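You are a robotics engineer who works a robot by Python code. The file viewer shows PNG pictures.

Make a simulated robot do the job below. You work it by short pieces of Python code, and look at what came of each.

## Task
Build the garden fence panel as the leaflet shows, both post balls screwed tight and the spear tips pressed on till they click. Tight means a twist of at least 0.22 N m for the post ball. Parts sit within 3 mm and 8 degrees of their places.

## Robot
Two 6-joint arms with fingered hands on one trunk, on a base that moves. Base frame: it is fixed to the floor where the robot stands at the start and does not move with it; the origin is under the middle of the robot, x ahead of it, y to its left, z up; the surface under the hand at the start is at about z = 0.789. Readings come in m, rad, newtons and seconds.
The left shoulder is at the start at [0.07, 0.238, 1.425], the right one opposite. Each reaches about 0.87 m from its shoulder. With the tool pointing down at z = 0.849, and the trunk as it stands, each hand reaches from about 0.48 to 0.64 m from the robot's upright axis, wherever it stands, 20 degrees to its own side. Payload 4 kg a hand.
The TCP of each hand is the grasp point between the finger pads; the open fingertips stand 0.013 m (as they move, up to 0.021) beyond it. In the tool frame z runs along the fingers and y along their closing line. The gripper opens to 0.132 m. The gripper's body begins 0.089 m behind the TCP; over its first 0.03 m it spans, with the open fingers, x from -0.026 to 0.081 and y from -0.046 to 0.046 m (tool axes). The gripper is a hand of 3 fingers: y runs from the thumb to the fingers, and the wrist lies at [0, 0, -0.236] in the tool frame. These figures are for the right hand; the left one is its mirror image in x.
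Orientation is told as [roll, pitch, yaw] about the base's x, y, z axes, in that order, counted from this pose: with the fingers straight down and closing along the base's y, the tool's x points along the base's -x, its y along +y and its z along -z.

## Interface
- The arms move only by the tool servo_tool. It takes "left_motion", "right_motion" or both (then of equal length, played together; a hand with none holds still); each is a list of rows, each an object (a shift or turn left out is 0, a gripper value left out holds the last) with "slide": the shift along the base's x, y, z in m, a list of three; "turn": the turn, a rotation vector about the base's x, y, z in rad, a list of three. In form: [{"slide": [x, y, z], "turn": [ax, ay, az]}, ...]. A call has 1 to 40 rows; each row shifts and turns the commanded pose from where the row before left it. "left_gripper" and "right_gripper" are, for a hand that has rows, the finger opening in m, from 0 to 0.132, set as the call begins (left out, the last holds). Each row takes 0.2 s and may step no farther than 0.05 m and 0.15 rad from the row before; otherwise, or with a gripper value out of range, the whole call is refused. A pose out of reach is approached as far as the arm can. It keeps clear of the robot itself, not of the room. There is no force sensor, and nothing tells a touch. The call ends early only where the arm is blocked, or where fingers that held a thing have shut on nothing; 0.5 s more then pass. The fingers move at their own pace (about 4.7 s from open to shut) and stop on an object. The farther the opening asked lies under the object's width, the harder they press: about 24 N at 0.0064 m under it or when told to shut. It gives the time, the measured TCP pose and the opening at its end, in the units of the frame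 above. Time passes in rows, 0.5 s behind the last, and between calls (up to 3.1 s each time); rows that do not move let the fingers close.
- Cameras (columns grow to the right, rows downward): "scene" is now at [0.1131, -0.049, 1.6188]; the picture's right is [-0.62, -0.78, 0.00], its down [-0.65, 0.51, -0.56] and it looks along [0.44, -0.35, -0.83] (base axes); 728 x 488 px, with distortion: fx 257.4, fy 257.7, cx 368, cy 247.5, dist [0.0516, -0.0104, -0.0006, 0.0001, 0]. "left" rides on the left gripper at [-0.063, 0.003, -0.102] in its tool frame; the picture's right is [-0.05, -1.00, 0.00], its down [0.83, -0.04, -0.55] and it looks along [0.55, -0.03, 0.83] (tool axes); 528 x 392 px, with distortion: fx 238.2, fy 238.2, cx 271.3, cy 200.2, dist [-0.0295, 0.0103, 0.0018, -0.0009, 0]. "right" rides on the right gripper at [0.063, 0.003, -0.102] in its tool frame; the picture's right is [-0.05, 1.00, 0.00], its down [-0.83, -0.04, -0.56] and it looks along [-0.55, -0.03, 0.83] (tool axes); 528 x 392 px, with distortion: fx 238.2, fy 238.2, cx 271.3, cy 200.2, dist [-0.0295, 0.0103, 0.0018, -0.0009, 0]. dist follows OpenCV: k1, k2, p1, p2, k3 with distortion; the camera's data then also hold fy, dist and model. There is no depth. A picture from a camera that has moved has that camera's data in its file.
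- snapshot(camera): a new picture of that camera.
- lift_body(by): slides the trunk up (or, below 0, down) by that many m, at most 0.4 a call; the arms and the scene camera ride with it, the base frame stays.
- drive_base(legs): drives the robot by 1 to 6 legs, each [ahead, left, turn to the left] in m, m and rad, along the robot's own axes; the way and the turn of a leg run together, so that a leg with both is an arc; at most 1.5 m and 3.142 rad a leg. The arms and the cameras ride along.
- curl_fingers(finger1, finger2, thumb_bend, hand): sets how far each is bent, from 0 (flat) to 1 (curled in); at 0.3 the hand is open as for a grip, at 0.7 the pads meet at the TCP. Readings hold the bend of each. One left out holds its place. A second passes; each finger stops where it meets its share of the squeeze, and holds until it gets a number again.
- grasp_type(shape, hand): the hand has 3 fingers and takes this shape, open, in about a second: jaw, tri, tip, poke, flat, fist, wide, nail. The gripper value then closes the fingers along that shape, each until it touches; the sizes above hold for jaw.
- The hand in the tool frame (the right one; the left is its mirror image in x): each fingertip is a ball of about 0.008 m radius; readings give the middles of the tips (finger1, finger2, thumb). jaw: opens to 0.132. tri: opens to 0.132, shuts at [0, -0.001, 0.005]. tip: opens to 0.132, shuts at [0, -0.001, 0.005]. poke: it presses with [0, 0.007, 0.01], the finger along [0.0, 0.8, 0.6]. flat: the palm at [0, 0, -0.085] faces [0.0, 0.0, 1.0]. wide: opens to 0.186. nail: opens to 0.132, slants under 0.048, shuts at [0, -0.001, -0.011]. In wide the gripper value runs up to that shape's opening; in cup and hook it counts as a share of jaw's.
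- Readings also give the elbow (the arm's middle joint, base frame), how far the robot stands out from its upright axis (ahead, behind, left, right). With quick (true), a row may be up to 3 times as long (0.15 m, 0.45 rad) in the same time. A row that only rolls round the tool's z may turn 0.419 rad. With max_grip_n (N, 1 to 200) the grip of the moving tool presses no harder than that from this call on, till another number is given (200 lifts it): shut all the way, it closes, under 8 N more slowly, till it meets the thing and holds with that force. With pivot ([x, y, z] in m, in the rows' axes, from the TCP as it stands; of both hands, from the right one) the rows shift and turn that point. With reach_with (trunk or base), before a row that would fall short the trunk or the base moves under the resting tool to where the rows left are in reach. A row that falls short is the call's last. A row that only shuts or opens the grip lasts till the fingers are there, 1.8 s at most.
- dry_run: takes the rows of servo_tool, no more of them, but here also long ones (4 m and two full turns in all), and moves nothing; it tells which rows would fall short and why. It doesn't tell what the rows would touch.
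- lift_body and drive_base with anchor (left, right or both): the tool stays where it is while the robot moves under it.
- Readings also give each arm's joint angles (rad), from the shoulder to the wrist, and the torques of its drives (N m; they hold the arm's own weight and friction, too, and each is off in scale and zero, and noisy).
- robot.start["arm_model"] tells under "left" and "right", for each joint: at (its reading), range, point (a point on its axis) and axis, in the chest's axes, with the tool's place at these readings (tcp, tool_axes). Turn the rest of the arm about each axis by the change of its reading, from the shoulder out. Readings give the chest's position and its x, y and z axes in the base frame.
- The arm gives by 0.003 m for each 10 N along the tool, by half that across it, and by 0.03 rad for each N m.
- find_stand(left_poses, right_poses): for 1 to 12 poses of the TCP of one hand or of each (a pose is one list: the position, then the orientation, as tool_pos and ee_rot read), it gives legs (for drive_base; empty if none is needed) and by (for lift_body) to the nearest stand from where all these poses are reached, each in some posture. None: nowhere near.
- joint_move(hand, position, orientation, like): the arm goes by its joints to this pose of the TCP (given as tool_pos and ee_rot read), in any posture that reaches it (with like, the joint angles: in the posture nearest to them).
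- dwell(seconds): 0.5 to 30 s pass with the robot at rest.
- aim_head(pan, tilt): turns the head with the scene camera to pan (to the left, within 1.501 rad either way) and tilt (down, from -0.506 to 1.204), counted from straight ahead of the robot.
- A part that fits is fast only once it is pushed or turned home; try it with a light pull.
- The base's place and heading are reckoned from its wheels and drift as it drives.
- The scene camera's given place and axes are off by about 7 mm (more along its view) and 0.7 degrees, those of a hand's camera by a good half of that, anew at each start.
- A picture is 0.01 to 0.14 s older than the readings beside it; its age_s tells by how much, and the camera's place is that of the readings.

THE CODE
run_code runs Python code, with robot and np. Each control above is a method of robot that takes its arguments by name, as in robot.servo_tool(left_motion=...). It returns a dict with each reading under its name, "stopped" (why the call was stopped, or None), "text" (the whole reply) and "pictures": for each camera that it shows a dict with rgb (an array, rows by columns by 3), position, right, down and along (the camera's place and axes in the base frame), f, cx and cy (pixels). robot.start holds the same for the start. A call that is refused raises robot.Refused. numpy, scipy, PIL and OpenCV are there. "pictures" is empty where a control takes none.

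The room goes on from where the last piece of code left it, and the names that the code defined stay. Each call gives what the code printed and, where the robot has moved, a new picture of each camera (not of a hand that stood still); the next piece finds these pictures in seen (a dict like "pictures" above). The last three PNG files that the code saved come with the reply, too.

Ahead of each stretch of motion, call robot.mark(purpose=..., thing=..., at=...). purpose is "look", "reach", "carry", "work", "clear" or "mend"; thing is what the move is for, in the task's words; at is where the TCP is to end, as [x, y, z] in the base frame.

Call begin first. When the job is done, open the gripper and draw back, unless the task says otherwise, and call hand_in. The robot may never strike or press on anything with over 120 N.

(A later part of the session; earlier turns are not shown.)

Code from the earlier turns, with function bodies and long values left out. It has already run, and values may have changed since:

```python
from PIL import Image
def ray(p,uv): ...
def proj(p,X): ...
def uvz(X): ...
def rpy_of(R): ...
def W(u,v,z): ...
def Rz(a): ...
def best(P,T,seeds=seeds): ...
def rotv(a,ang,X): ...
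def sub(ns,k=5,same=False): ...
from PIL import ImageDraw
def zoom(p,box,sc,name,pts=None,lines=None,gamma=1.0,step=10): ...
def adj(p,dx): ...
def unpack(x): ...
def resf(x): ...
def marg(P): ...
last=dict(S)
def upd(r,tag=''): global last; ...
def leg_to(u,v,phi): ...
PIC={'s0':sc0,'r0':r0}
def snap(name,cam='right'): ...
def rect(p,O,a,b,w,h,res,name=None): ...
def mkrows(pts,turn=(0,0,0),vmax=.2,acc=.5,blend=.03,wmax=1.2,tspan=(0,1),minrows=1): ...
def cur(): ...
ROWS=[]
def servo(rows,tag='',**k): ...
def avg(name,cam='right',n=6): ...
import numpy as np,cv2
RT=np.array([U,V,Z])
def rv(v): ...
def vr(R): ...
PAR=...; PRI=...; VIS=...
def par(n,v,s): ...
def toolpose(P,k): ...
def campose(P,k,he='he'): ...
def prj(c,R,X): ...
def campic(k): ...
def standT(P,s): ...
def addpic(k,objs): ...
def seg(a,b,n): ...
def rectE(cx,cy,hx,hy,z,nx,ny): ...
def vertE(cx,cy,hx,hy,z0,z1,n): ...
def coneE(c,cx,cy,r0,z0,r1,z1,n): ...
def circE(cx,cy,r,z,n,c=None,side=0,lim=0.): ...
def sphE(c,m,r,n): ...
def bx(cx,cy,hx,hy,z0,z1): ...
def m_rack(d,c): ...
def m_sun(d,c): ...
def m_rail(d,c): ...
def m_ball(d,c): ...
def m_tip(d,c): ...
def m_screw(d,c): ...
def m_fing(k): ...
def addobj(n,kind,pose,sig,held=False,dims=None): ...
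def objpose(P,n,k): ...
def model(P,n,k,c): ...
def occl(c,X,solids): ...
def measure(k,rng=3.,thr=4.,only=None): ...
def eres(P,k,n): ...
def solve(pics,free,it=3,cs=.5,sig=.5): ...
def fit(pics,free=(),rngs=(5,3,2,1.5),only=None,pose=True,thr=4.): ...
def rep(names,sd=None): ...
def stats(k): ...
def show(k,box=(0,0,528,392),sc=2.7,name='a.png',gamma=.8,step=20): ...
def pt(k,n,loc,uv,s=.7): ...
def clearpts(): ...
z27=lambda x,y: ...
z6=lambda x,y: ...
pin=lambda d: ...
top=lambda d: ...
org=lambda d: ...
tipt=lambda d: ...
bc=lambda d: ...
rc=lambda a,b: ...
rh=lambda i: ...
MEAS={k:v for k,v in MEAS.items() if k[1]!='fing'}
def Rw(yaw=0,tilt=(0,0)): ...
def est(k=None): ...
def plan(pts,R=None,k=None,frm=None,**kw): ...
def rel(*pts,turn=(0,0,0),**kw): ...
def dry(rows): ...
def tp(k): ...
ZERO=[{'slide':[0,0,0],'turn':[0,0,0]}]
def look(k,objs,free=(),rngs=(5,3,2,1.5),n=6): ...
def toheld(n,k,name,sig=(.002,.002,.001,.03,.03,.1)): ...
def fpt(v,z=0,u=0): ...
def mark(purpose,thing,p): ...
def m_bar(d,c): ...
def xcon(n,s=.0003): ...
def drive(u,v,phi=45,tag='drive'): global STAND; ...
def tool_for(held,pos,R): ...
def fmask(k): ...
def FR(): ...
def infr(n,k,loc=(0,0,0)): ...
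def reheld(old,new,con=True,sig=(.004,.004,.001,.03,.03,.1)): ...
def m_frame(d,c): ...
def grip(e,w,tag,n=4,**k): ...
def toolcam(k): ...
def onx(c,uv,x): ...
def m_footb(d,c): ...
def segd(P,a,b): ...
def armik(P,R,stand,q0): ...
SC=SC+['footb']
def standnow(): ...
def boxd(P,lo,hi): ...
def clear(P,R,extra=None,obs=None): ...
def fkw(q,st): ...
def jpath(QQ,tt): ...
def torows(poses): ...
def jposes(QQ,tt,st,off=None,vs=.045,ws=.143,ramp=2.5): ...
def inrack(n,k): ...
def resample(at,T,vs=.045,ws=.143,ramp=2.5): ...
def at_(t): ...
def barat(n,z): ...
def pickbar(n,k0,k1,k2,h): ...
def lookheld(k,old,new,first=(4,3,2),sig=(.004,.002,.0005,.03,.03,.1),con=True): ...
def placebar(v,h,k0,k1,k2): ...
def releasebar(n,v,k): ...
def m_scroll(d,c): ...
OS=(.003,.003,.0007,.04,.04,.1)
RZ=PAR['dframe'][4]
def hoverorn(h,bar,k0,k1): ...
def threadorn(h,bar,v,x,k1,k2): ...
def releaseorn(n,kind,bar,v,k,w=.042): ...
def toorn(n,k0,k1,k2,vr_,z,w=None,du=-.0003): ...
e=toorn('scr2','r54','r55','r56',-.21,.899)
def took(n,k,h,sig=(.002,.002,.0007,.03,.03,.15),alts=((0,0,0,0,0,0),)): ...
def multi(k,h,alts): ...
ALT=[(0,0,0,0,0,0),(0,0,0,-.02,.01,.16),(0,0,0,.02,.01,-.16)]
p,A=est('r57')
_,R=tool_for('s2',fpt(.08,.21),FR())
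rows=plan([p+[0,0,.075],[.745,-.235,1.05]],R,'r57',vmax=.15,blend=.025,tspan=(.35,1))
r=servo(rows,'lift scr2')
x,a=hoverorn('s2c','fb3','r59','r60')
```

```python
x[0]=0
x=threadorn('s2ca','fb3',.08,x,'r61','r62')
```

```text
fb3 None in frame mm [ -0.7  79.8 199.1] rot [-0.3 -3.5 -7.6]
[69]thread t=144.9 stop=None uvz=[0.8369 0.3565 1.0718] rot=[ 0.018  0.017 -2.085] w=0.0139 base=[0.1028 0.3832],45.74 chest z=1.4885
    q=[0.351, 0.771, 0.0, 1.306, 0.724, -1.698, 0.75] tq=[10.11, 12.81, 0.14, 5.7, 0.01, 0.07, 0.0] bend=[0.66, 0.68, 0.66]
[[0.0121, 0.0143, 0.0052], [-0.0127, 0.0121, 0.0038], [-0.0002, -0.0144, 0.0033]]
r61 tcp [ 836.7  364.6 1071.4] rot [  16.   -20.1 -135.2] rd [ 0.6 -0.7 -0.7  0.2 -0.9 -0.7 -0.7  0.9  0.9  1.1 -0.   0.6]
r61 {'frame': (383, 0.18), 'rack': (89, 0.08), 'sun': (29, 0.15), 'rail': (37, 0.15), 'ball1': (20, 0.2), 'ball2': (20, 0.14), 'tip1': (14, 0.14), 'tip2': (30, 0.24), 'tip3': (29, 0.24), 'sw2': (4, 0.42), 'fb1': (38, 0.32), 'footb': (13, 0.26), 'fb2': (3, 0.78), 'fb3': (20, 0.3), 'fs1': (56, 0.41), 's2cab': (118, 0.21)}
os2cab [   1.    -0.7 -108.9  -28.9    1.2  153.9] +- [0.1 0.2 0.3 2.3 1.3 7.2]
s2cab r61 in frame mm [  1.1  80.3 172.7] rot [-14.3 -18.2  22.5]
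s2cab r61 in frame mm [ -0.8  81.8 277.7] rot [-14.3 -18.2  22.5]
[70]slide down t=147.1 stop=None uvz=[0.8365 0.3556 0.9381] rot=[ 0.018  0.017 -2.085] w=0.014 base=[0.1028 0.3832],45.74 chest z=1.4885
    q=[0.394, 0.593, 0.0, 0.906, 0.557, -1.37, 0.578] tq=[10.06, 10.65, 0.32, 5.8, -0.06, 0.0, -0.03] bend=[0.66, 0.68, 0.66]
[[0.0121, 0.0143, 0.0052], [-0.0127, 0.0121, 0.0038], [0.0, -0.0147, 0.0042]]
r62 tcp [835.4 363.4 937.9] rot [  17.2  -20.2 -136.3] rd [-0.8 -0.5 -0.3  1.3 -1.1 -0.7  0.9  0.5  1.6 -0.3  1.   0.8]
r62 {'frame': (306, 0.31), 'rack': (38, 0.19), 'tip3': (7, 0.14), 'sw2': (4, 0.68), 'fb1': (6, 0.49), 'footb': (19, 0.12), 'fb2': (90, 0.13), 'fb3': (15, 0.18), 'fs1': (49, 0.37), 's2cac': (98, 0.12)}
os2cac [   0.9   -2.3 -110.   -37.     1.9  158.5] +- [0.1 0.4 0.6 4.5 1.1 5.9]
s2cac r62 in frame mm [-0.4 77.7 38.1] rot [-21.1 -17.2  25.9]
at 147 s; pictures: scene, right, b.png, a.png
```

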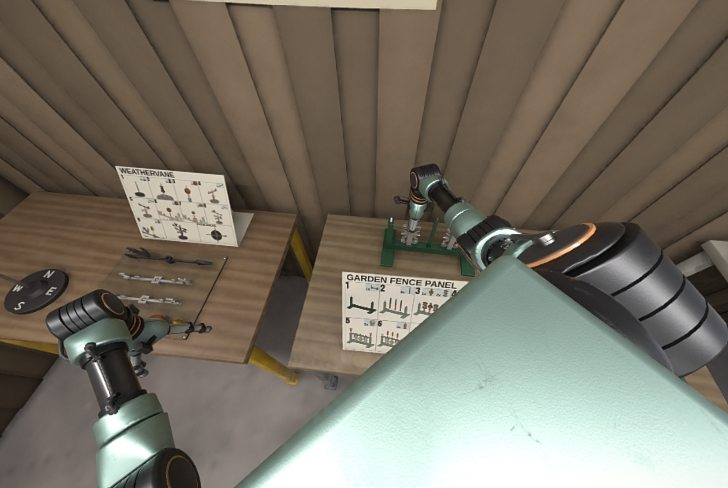

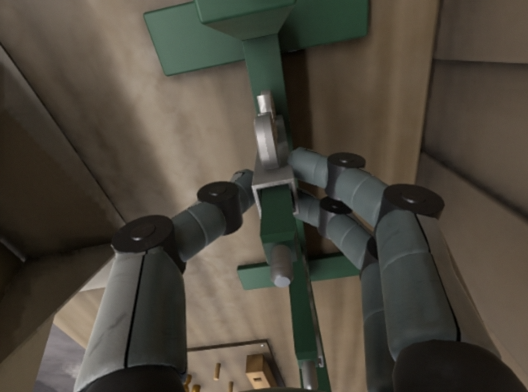

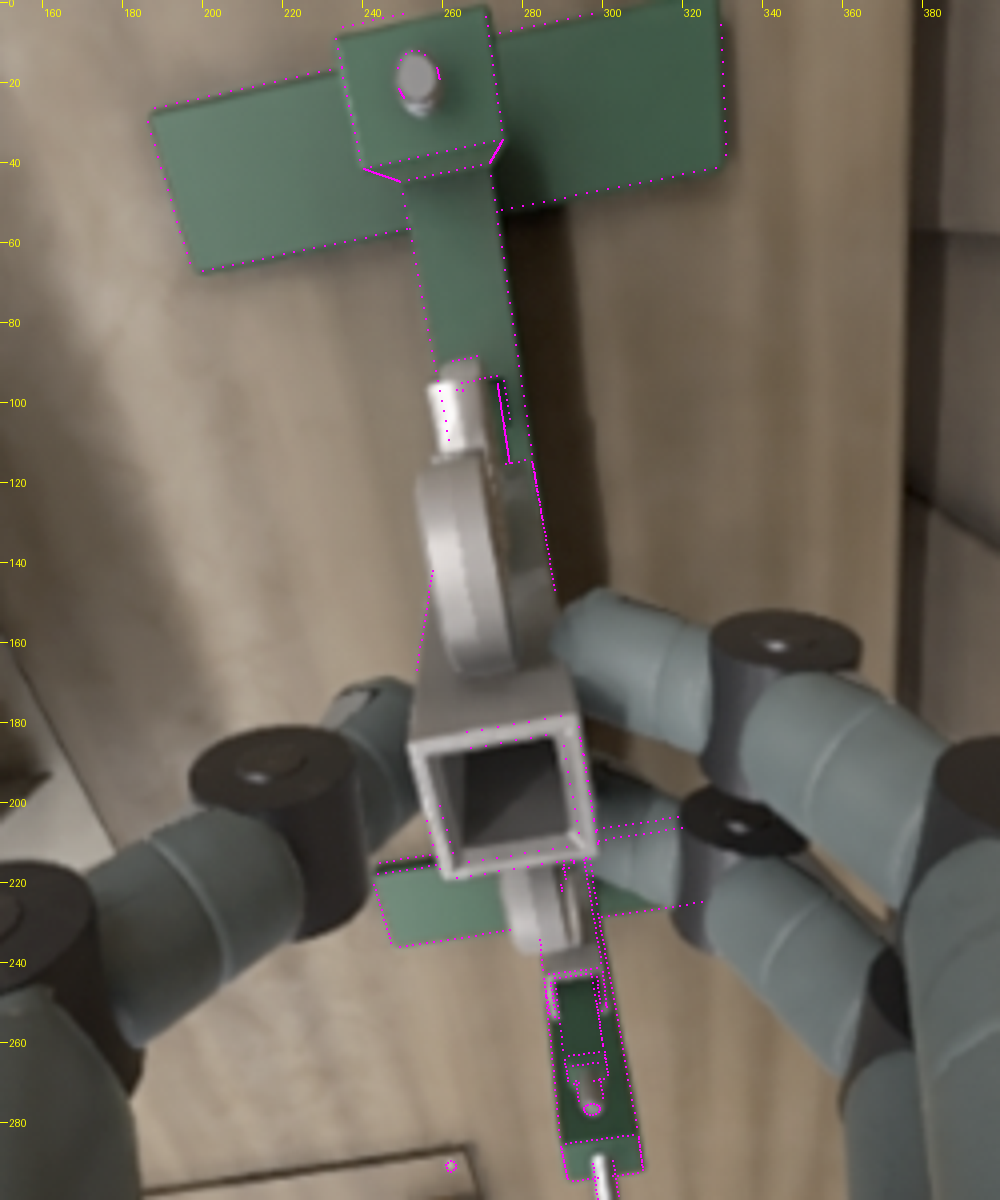

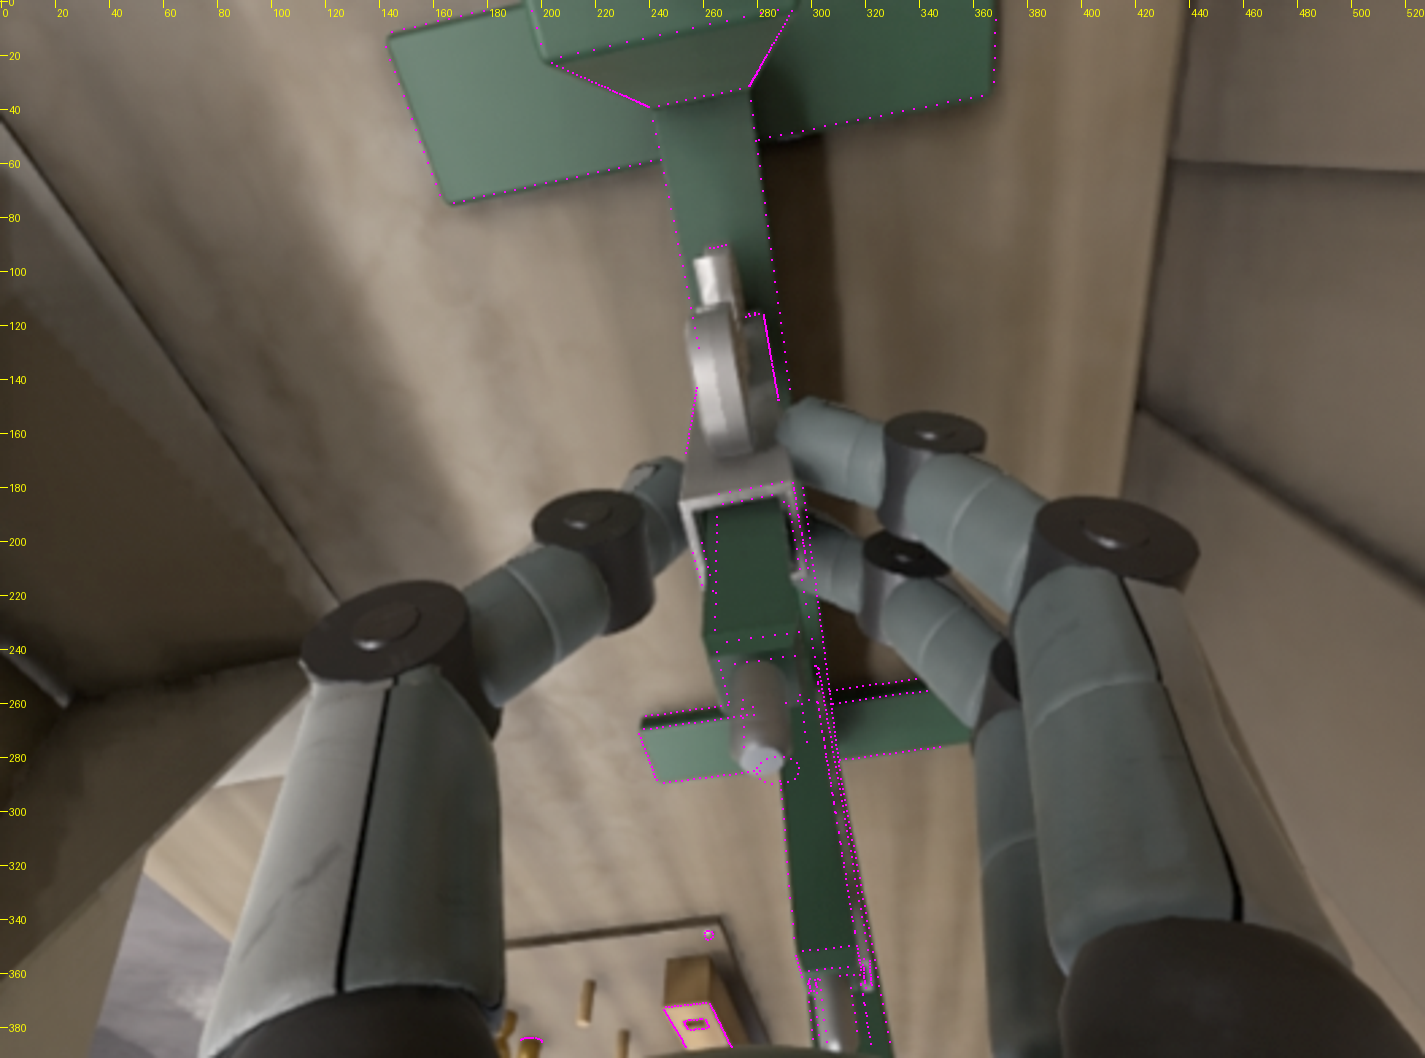

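```python
import inspect
x=releaseorn('fs2','scroll','fb3',.08,'r63');print(SC)
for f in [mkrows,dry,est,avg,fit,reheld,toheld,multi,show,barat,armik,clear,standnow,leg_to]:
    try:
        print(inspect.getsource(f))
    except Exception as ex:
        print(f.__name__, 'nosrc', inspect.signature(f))
```

```text
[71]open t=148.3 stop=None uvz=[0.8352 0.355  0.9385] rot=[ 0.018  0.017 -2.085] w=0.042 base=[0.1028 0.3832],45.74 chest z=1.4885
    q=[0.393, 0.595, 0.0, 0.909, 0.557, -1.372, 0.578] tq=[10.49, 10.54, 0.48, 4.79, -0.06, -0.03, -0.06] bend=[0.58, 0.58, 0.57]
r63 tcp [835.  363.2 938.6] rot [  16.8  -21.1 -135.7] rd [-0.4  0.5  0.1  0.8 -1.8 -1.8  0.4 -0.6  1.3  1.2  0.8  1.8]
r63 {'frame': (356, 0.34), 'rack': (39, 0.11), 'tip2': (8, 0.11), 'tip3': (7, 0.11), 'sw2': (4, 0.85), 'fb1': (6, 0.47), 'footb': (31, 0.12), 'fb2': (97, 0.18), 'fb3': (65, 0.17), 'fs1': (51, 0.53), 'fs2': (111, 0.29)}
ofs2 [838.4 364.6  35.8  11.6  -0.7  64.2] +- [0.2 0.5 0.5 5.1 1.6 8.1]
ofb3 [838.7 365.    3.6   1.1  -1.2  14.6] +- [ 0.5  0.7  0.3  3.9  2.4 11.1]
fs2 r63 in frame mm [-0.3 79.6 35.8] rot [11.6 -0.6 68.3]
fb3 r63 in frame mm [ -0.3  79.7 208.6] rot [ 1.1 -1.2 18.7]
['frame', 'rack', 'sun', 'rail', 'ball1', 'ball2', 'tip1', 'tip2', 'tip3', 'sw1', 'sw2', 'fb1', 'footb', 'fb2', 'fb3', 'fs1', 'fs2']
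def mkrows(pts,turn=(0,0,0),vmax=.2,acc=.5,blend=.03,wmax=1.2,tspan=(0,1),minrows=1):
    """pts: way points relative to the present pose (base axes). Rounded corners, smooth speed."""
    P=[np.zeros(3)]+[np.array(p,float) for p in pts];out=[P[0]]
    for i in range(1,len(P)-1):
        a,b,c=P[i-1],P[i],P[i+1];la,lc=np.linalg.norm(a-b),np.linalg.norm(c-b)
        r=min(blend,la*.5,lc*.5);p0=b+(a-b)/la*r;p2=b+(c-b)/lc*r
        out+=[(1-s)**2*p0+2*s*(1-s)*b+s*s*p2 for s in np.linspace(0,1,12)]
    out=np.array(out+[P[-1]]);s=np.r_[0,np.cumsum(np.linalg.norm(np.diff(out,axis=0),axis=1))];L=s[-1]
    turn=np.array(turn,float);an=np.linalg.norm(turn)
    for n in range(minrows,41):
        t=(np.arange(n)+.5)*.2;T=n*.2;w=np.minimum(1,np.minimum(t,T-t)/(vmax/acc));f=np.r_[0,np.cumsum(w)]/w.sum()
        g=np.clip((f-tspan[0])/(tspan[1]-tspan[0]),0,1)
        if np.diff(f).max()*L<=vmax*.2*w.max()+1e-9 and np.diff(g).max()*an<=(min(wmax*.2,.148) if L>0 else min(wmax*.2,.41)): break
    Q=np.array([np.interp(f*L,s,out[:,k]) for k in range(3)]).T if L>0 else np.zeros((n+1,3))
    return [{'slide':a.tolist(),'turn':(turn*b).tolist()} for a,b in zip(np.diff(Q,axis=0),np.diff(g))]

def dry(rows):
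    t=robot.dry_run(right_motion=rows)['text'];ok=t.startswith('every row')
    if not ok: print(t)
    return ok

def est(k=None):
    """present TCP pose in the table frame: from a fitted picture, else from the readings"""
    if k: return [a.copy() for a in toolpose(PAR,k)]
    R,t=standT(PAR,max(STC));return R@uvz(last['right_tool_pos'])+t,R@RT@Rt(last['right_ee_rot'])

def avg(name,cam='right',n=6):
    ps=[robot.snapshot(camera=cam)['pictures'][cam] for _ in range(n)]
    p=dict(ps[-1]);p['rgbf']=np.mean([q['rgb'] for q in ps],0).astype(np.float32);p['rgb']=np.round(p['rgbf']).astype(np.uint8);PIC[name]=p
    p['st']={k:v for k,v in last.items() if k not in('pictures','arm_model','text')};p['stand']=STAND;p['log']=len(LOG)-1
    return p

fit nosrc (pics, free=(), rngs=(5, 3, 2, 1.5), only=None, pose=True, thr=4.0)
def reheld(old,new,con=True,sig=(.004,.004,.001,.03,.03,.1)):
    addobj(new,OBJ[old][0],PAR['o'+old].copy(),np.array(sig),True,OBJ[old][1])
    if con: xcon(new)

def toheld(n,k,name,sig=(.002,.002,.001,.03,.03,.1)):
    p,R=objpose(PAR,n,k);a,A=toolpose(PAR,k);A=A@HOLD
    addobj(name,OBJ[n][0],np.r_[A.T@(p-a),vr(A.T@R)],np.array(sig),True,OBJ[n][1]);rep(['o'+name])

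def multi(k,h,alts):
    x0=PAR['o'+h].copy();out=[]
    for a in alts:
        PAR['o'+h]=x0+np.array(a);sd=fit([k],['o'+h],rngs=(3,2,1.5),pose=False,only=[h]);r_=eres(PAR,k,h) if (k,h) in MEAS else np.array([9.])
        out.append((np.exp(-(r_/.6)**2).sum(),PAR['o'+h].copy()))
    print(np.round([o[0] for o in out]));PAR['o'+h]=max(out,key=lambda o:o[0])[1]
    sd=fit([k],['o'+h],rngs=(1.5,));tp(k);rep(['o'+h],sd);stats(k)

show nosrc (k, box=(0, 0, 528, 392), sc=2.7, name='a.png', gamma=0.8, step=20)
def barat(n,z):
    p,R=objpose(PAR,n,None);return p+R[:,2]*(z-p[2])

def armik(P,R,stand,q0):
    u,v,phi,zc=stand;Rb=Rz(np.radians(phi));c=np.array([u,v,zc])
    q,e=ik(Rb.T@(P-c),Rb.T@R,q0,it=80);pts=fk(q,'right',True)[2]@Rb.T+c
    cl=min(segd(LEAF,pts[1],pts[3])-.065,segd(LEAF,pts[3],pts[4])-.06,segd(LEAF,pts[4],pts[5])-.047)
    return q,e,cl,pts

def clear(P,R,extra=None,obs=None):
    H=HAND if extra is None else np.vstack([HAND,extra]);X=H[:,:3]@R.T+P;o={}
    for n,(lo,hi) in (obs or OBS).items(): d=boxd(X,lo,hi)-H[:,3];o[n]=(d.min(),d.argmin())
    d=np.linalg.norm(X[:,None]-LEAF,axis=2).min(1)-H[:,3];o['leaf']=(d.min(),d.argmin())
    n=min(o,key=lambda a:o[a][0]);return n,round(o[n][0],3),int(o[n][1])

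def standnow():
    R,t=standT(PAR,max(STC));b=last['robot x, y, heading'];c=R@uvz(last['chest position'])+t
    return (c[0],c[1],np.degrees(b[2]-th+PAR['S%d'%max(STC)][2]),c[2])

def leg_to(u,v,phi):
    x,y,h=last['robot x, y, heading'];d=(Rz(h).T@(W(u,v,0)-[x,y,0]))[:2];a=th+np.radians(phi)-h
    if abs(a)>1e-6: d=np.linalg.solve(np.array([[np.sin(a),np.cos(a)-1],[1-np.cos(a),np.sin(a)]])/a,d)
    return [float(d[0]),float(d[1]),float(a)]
at 148 s; pictures: scene, right, b.png
```

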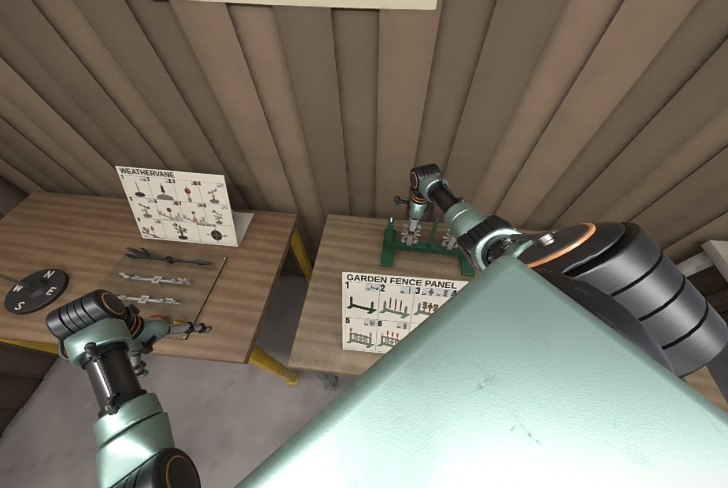

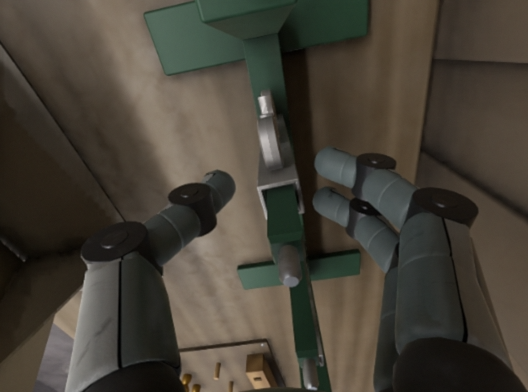

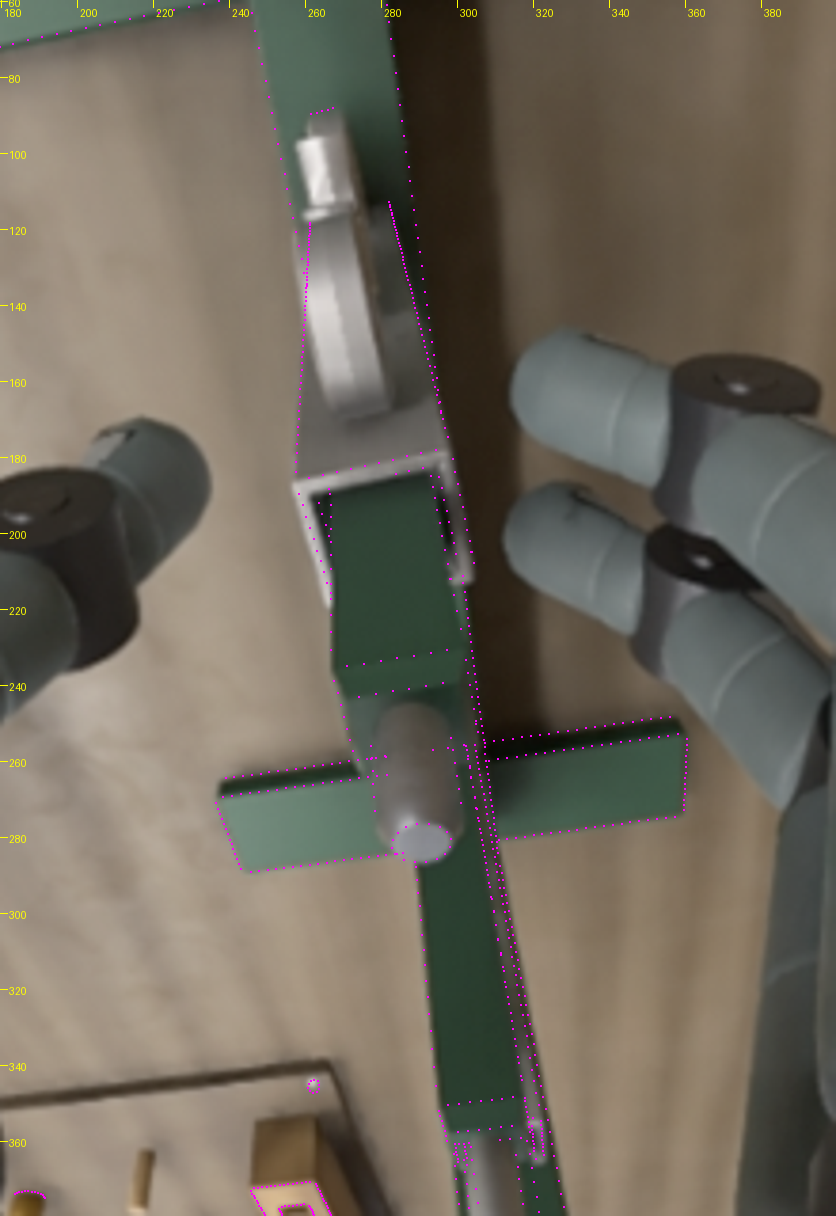

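```python
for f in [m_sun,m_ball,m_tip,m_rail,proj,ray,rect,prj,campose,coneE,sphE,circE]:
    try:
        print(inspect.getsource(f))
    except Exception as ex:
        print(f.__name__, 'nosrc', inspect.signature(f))
c=objpose(PAR,'sun',None)[0]+[0,0,.062]
L=[]
for k in PIC:
    if k in VIS:
        try:
            cp=campic(k);o=np.array(cp['position']);q=proj(cp,c);d=c-o
            if 0<q[0]<528 and 0<q[1]<392 and d@np.array(cp['along'])>0: L.append((np.linalg.norm(d),k,np.round(q),np.round(d,3)))
        except Exception as ex: print(k,ex)
for l_ in sorted(L,key=lambda a:a[0])[:14]: print(l_)
```

```text
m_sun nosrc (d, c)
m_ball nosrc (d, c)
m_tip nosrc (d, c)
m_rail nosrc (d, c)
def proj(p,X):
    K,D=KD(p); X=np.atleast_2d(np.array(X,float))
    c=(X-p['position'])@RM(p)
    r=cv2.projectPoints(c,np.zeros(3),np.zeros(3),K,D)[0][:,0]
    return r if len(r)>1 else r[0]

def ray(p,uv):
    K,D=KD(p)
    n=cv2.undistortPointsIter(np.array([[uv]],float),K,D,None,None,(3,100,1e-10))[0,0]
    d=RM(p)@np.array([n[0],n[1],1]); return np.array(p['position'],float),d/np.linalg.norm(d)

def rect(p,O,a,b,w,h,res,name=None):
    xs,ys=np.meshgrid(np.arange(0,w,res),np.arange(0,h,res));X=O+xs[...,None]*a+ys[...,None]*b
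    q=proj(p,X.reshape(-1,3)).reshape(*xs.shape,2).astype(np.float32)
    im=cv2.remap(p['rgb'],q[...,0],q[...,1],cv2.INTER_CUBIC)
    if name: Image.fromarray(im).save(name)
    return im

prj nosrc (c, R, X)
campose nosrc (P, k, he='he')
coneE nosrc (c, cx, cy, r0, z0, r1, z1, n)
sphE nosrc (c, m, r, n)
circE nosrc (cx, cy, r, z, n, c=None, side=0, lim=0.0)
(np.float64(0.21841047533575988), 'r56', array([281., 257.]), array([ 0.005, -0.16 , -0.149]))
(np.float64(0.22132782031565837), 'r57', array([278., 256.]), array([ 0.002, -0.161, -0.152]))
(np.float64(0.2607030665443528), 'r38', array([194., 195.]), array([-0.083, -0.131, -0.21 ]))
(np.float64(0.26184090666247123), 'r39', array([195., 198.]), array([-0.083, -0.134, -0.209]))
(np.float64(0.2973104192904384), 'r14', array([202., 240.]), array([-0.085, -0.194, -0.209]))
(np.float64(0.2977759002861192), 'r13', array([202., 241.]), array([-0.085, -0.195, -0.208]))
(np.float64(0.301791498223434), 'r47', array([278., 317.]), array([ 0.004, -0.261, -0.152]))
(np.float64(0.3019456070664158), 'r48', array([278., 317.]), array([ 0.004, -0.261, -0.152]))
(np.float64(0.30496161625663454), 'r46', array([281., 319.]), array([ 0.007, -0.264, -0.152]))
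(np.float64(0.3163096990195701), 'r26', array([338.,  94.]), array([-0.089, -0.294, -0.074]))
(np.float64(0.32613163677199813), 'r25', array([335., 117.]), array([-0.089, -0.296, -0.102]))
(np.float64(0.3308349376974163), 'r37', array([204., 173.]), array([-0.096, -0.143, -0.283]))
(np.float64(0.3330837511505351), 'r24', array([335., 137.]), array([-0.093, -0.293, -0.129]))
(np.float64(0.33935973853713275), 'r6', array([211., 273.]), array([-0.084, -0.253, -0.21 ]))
at 148 s; pictures: none, as the robot has not moved
```

```python
ims=[]
for k in ['r56','r38','r14','r26']:
    q=proj(campic(k),c);ims.append(zoom(PIC[k],(q[0]-45,q[1]-70,q[0]+45,q[1]+70),5.5,None,gamma=.8,step=20))
W_=Image.new('RGB',(sum(i.width for i in ims),ims[0].height));x0=0
for i in ims: W_.paste(i,(x0,0));x0+=i.width
W_.save('a.png')
ims=[]
for k in ['s0','s2','s3','s4','r0','r1','r2','r3']:
    p=PIC[k];q=proj(p,W(*c));print(k,q,np.round(uvz(p['position'])-c,3))
    if 20<q[0]<p['rgb'].shape[1]-20 and 20<q[1]<p['rgb'].shape[0]-20: ims.append(zoom(p,(q[0]-30,q[1]-40,q[0]+30,q[1]+40),6,None,gamma=.8,step=20))
W_=Image.new('RGB',(4*360,2*480))
for j,i in enumerate(ims): W_.paste(i,(j%4*360,j//4*480))
W_.save('b.png')
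```

```text
s0 [414.8538 234.5248] [-0.506  0.339  0.767]
s2 [462.7244 290.4817] [-0.419  0.287  0.831]
s3 [462.7029 290.3508] [-0.42   0.288  0.831]
s4 [462.7102 290.3827] [-0.42   0.288  0.831]
r0 [172.4066 174.2589] [-0.221  0.096  0.347]
r1 [183.947  159.3153] [-0.223  0.095  0.41 ]
r2 [137.3353 -18.6756] [-0.063  0.175  0.407]
r3 [136.7253 130.4198] [-0.01   0.228  0.35 ]
at 148 s; pictures: a.png, b.png
```

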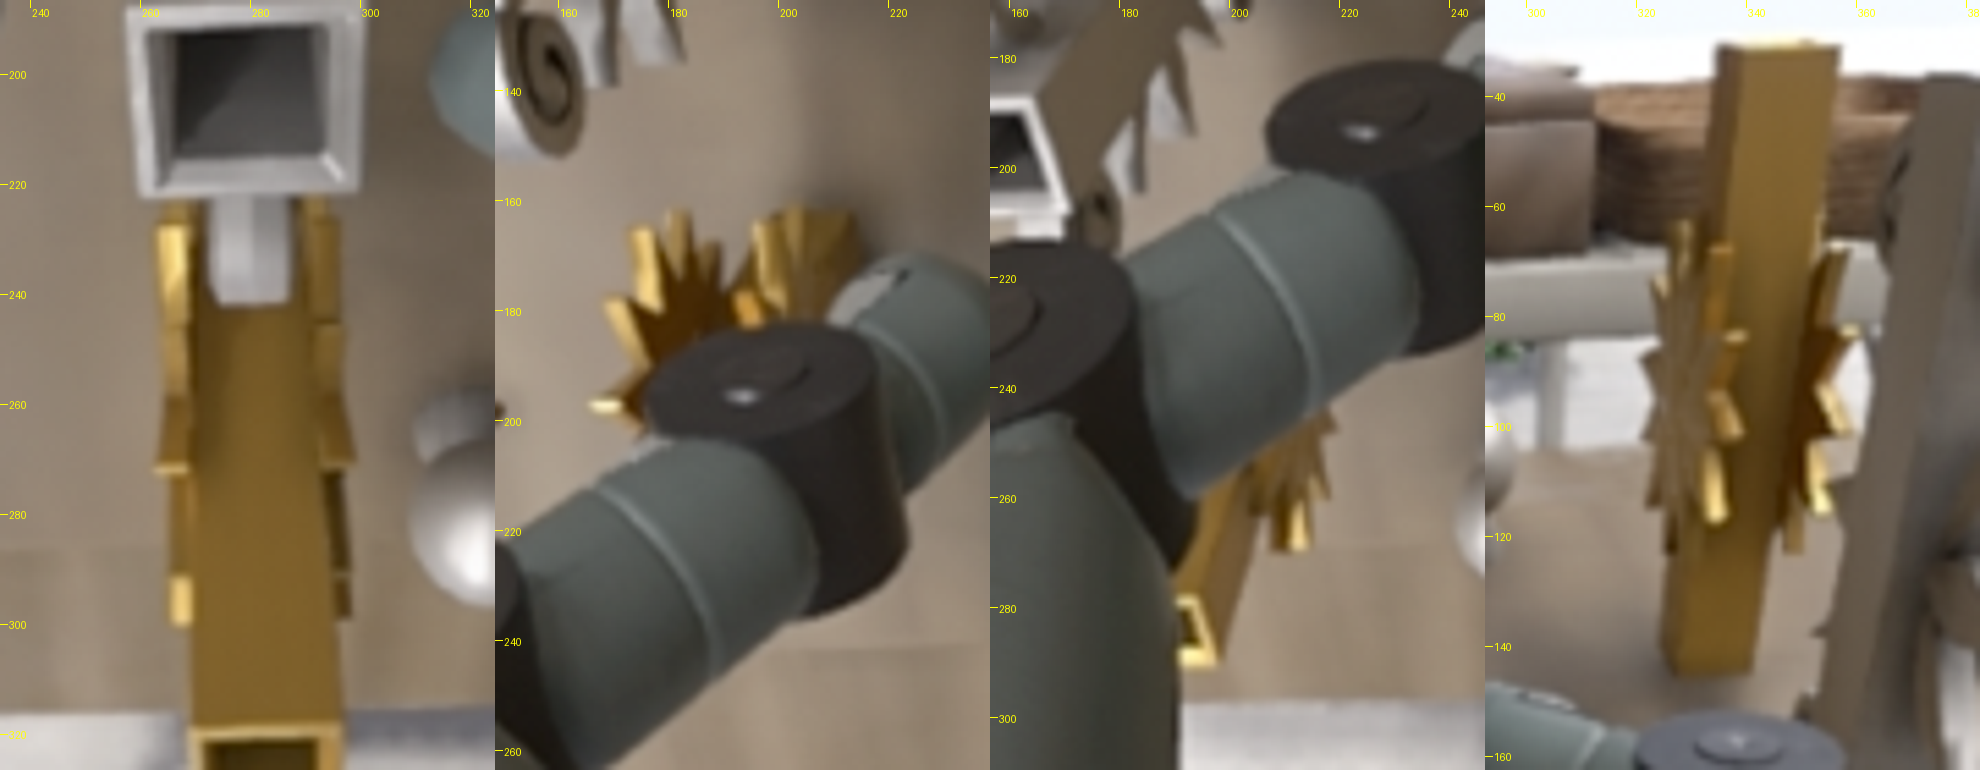

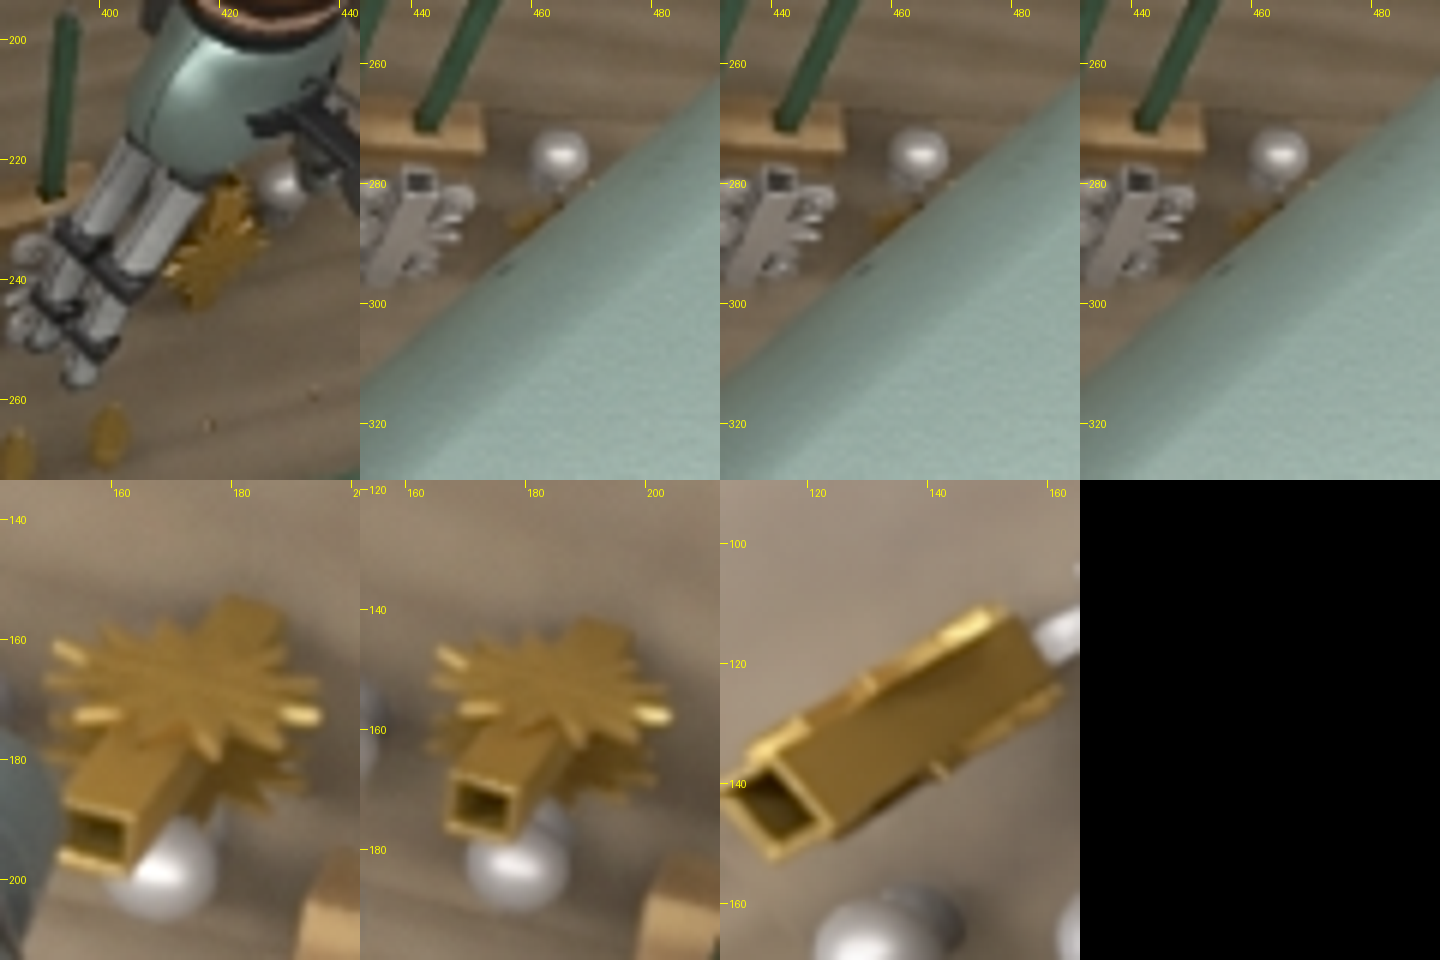

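```python
p0,R0=objpose(PAR,'sun',None);ims=[]
for k in ['r0','r1']:
    cp=campic(k) if k in VIS else None
    if cp is None: print('no',k);continue
    im=rect(cp,p0+R0@[-.0135,.05,.13],-R0[:,1],-R0[:,2],.1,.14,.0002);im=Image.fromarray((255*(im/255.)**.8).astype(np.uint8));d=ImageDraw.Draw(im)
    for (v_,z_) in [(0,.083),(.012,.083),(-.012,.083),(0,.062)]:
        X,Y=(.05-v_)/.0002,(.13-z_)/.0002;d.line([X-6,Y,X+6,Y],fill='red');d.line([X,Y-6,X,Y+6],fill='red')
    ims.append(im)
W_=Image.new('RGB',(sum(i.width for i in ims),ims[0].height));x0=0
for i in ims: W_.paste(i,(x0,0));x0+=i.width
W_.save('a.png')
for i,rw,k_ in ROWS[-14:]: print(i,len(rw),np.round(RT@np.sum([r['slide'] for r in rw],0),4),k_)
print(PAR['os2cac'],OS,ALT)
```

```text
55 3 [0. 0. 0.] {'right_gripper': 0.0, 'max_grip_n': 20}
56 9 [ 0.1151 -0.0013  0.1514] {}
58 7 [ 0.0948 -0.0046  0.0604] {}
59 6 [ 0.0003  0.0012 -0.04  ] {}
60 9 [ 0.0006  0.0007 -0.1334] {}
61 1 [0. 0. 0.] {'right_gripper': 0.042}
62 8 [-0.1288  0.0465  0.0926] {}
64 8 [-0.0824 -0.0352 -0.1317] {}
65 7 [0.0015 0.0017 0.0027] {'right_gripper': 0.0, 'max_grip_n': 20}
66 9 [0.1182 0.0087 0.1513] {}
68 7 [ 0.0907 -0.0025  0.0583] {}
69 6 [-0.0007 -0.001  -0.04  ] {}
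70 9 [ 0.0006 -0.0012 -0.134 ] {}
71 1 [0. 0. 0.] {'right_gripper': 0.042}
[ 0.0009 -0.0023 -0.11   -0.037   0.0019  0.1585] (0.003, 0.003, 0.0007, 0.04, 0.04, 0.1) [(0, 0, 0, 0, 0, 0), (0, 0, 0, -0.02, 0.01, 0.16), (0, 0, 0, 0.02, 0.01, -0.16)]
at 148 s; pictures: a.png
```

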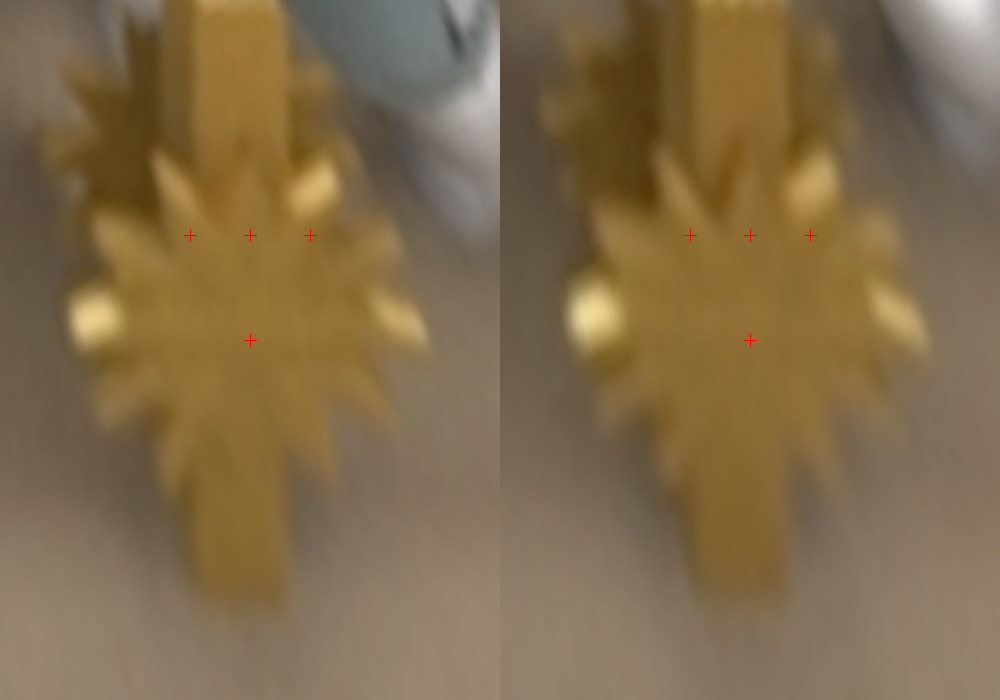

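```python
e=toorn('sun','r63','r64','r65',-.30,.879,w=.054)
```

```text
right hand would fall short: row 27, 28, 29, 30, 31, 32, 33, 34, 35, 36, 37 (row 27: the arm is stretched; short by 0.004 m and 0.14 rad; the last pose is in reach with the trunk moved by -0.3 m; with reach_with the robot looks for a place from which the rows are in reach)
right fingertips at the last pose, as now bent (base frame): [[0.82, 0.063, 1.036], [0.829, 0.085, 1.036], [0.769, 0.093, 1.035]]
Traceback (most recent call last):
  File "code83", line 1, in <module>
    e=toorn('sun','r63','r64','r65',-.30,.879,w=.054)
  File "code73", line 12, in toorn
    rows=plan([np.r_[p[:2],1.028],[.71,standnow()[1]-.01,1.03]],Rw(.02),k0,tspan=(.4,1),blend=.012);assert dry(rows);servo(rows,'clear',**({'right_gripper':w} if w else {}))
                                                                                                           ~~~^^^^^^
AssertionError
at 148 s; pictures: scene
```

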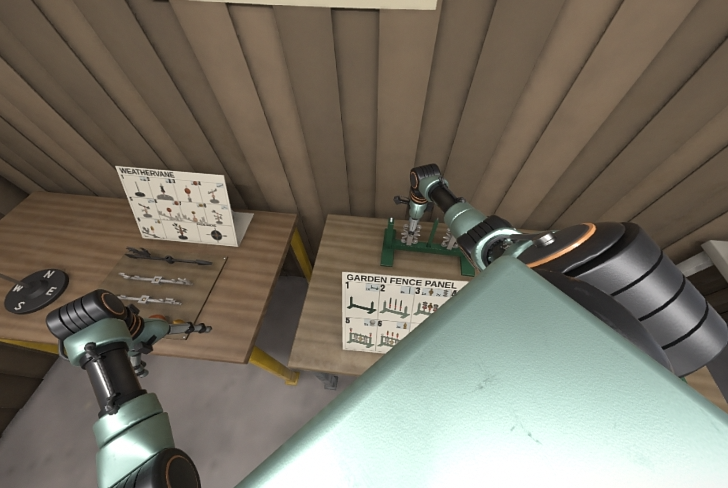

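```python
import types
def names(co):
    s=set(co.co_names)
    for c_ in co.co_consts:
        if isinstance(c_,types.CodeType): s|=names(c_)
    return s
used={}
for n_,v_ in list(globals().items()):
    if inspect.isfunction(v_) and v_.__globals__ is globals():
        for g_ in names(v_.__code__):
            if g_ in globals() and not inspect.isfunction(globals()[g_]) and not inspect.ismodule(globals()[g_]): used.setdefault(g_,[]).append(n_)
for g_,v_ in used.items(): print(g_,v_[:8])
```

```text
U ['uvz', 'W']
Z ['uvz', 'W']
V ['uvz', 'W']
AM ['fk', 'f_']
Rot ['Rt', 'rpy_of', 'Rz', 'vr']
R0 ['Rt', 'rpy_of']
idx ['ik']
r_ ['ik', 'resf', 'mkrows', 'standT', 'addpic', 'toheld', 'jposes', 'resample']
qs ['evalstand']
LO ['evalstand', 'best']
th ['evalstand', 'upd', 'leg_to', 'standnow']
keys ['evalstand']
HI ['evalstand', 'best']
tree ['marg']
mgk ['marg']
zs ['sub']
res ['sub']
kz ['unpack']
r0 ['resf']
on ['resf']
obs0 ['resf']
sc0 ['resf']
LOG ['upd', 'avg', 'servo']
last ['upd', 'leg_to', 'avg', 'cur', 'est', 'standnow']
robot ['snap', 'avg', 'servo', 'dry', 'mark', 'drive', 'releasebar']
PIC ['snap', 'avg', 'toolpose', 'campic', 'addpic', 'm_fing', 'fmask', 'measure']
STAND ['avg', 'drive']
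ROWS ['servo']
PAR ['par', 'campic', 'addpic', 'm_scroll', 'fmask', 'measure', 'solve', 'rep']
PRI ['par', 'solve', 'releaseorn']
HE_R ['campose']
HE_P ['campose']
STC ['standT', 'addpic', 'est', 'mark', 'standnow']
EXTRA ['addpic', 'solve', 'pt', 'clearpts', 'tp', 'xcon']
RT ['addpic', 'Rw', 'est', 'plan', 'rel', 'mark', 'grip', 'torows']
VIS ['addpic', 'fmask', 'measure', 'solve', 'stats', 'pickbar', 'took']
OBJ ['addobj', 'objpose', 'model', 'solve', 'pt', 'toheld', 'reheld']
HOLD ['objpose', 'toheld', 'tool_for']
MASKS ['fmask']
MEAS ['measure', 'eres', 'solve', 'stats', 'multi']
YAW ['Rw']
ZERO ['grip', 'releasebar', 'releaseorn']
LEAF ['armik', 'clear']
HAND ['clear']
OBS ['clear']
PchipInterpolator ['jpath', 'jposes']
CubicHermiteSpline ['jpath', 'jposes']
zb ['inrack']
slot ['inrack']
slotp ['inrack']
tilt ['at_']
fP ['at_']
Re ['at_']
roll ['at_']
ax ['at_']
SC ['pickbar', 'lookheld', 'releasebar', 'took', 'releaseorn', 'toorn']
RZ ['placebar', 'threadorn', 'releaseorn']
OS ['hoverorn']
at 148 s; pictures: none, as the robot has not moved
```

```python
R0=np.diag([-1.,1,-1]);tp('r63');print(est(),vr(Rw(.02)@est('r63')[1].T))
GUARD={n_:globals()[n_] for n_ in 'U V Z AM Rot R0 idx LO HI th LOG PIC ROWS PAR PRI HE_R HE_P STC EXTRA RT VIS OBJ HOLD MASKS MEAS YAW ZERO LEAF HAND OBS SC RZ OS W Rt Rz Rw rv vr est plan rel dry fit rep pt par seg show look mark grip drive servo upd avg fpt FR tp stats proj ray onz zoom rect fk ik model solve measure clear took'.split()}
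def guard():
    for n_,v_ in GUARD.items():
        if globals()[n_] is not v_: print('restored',n_);globals()[n_]=v_
assert np.linalg.norm(vr(Rw(.02)@est('r63')[1].T))<.2
e=toorn('sun','r63','r64','r65',-.30,.879,w=.054)
```

```text
r63 tcp [835.  363.2 938.6] rot [  16.8  -21.1 -135.7] rd [-0.4  0.5  0.1  0.8 -1.8 -1.8  0.4 -0.6  1.3  1.2  0.8  1.8]
(array([0.8352, 0.3629, 0.9385]), array([[ 0.1332,  0.9909,  0.0201],
       [ 0.9909, -0.1335,  0.0144],
       [ 0.017 ,  0.018 , -0.9997]])) [-0.017   0.0209  0.1557]
[72]clear t=150.4 stop=None uvz=[0.712  0.3699 1.0301] rot=[ 0.003  0.004 -1.936] w=0.0542 base=[0.1028 0.3832],45.74 chest z=1.4892
    q=[-0.021, 0.763, 0.0, 1.742, 0.768, -1.669, 0.904] tq=[6.98, 10.02, 0.03, 4.13, 0.05, -0.1, -0.1] bend=[0.54, 0.54, 0.54]
[73]drive t=154.7 stop=None uvz=[ 0.7112 -0.3124  1.0302] rot=[-0.002  0.003 -1.946] w=0.0542 base=[ 0.1004 -0.2862],44.59 chest z=1.4883
    q=[-0.017, 0.763, 0.0, 1.738, 0.77, -1.67, 0.894] tq=[6.59, 10.11, 0.08, 4.3, -0.15, -0.08, -0.17] bend=[0.54, 0.54, 0.54]
r64 tcp [ 716.9 -300.7 1029.8] rot [4.4 0.9 4.2] rd [ 0.5 -1.  -0.7  1.3 -1.  -0.1 -0.6  1.2  1.2  0.4 -0.   0.1]
r64 {'rack': (131, 0.11), 'sun': (68, 0.28), 'rail': (286, 0.08), 'ball1': (60, 0.25), 'ball2': (30, 0.32), 'tip2': (14, 0.16), 'tip3': (50, 0.17), 'fing': (57, 0.68)}
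[74]down sun t=157.1 stop=None uvz=[ 0.6206 -0.3524  0.8779] rot=[-0.003 -0.001 -1.919] w=0.0542 base=[ 0.1004 -0.2863],44.59 chest z=1.4892
    q=[-0.29, 0.539, 0.0, 1.628, 0.532, -1.33, 0.78] tq=[3.31, 7.6, 0.38, 4.96, 0.0, -0.12, -0.12] bend=[0.54, 0.54, 0.54]
r65 tcp [ 626.6 -340.9  878.7] rot [ 0.6  2.8 30.2] rd [ 0.4 -0.6  1.4  1.5 -0.2 -0.8 -0.5  0.8  0.4 -0.5 -0.3  0.7]
r65 {'rack': (69, 0.13), 'sun': (101, 0.55), 'rail': (139, 0.08), 'ball1': (9, 0.82), 'ball2': (40, 0.37), 'fing': (52, 0.53)}
[-1.9349  1.6999 -0.2583]
at 157 s; pictures: scene, right, left, a.png
```

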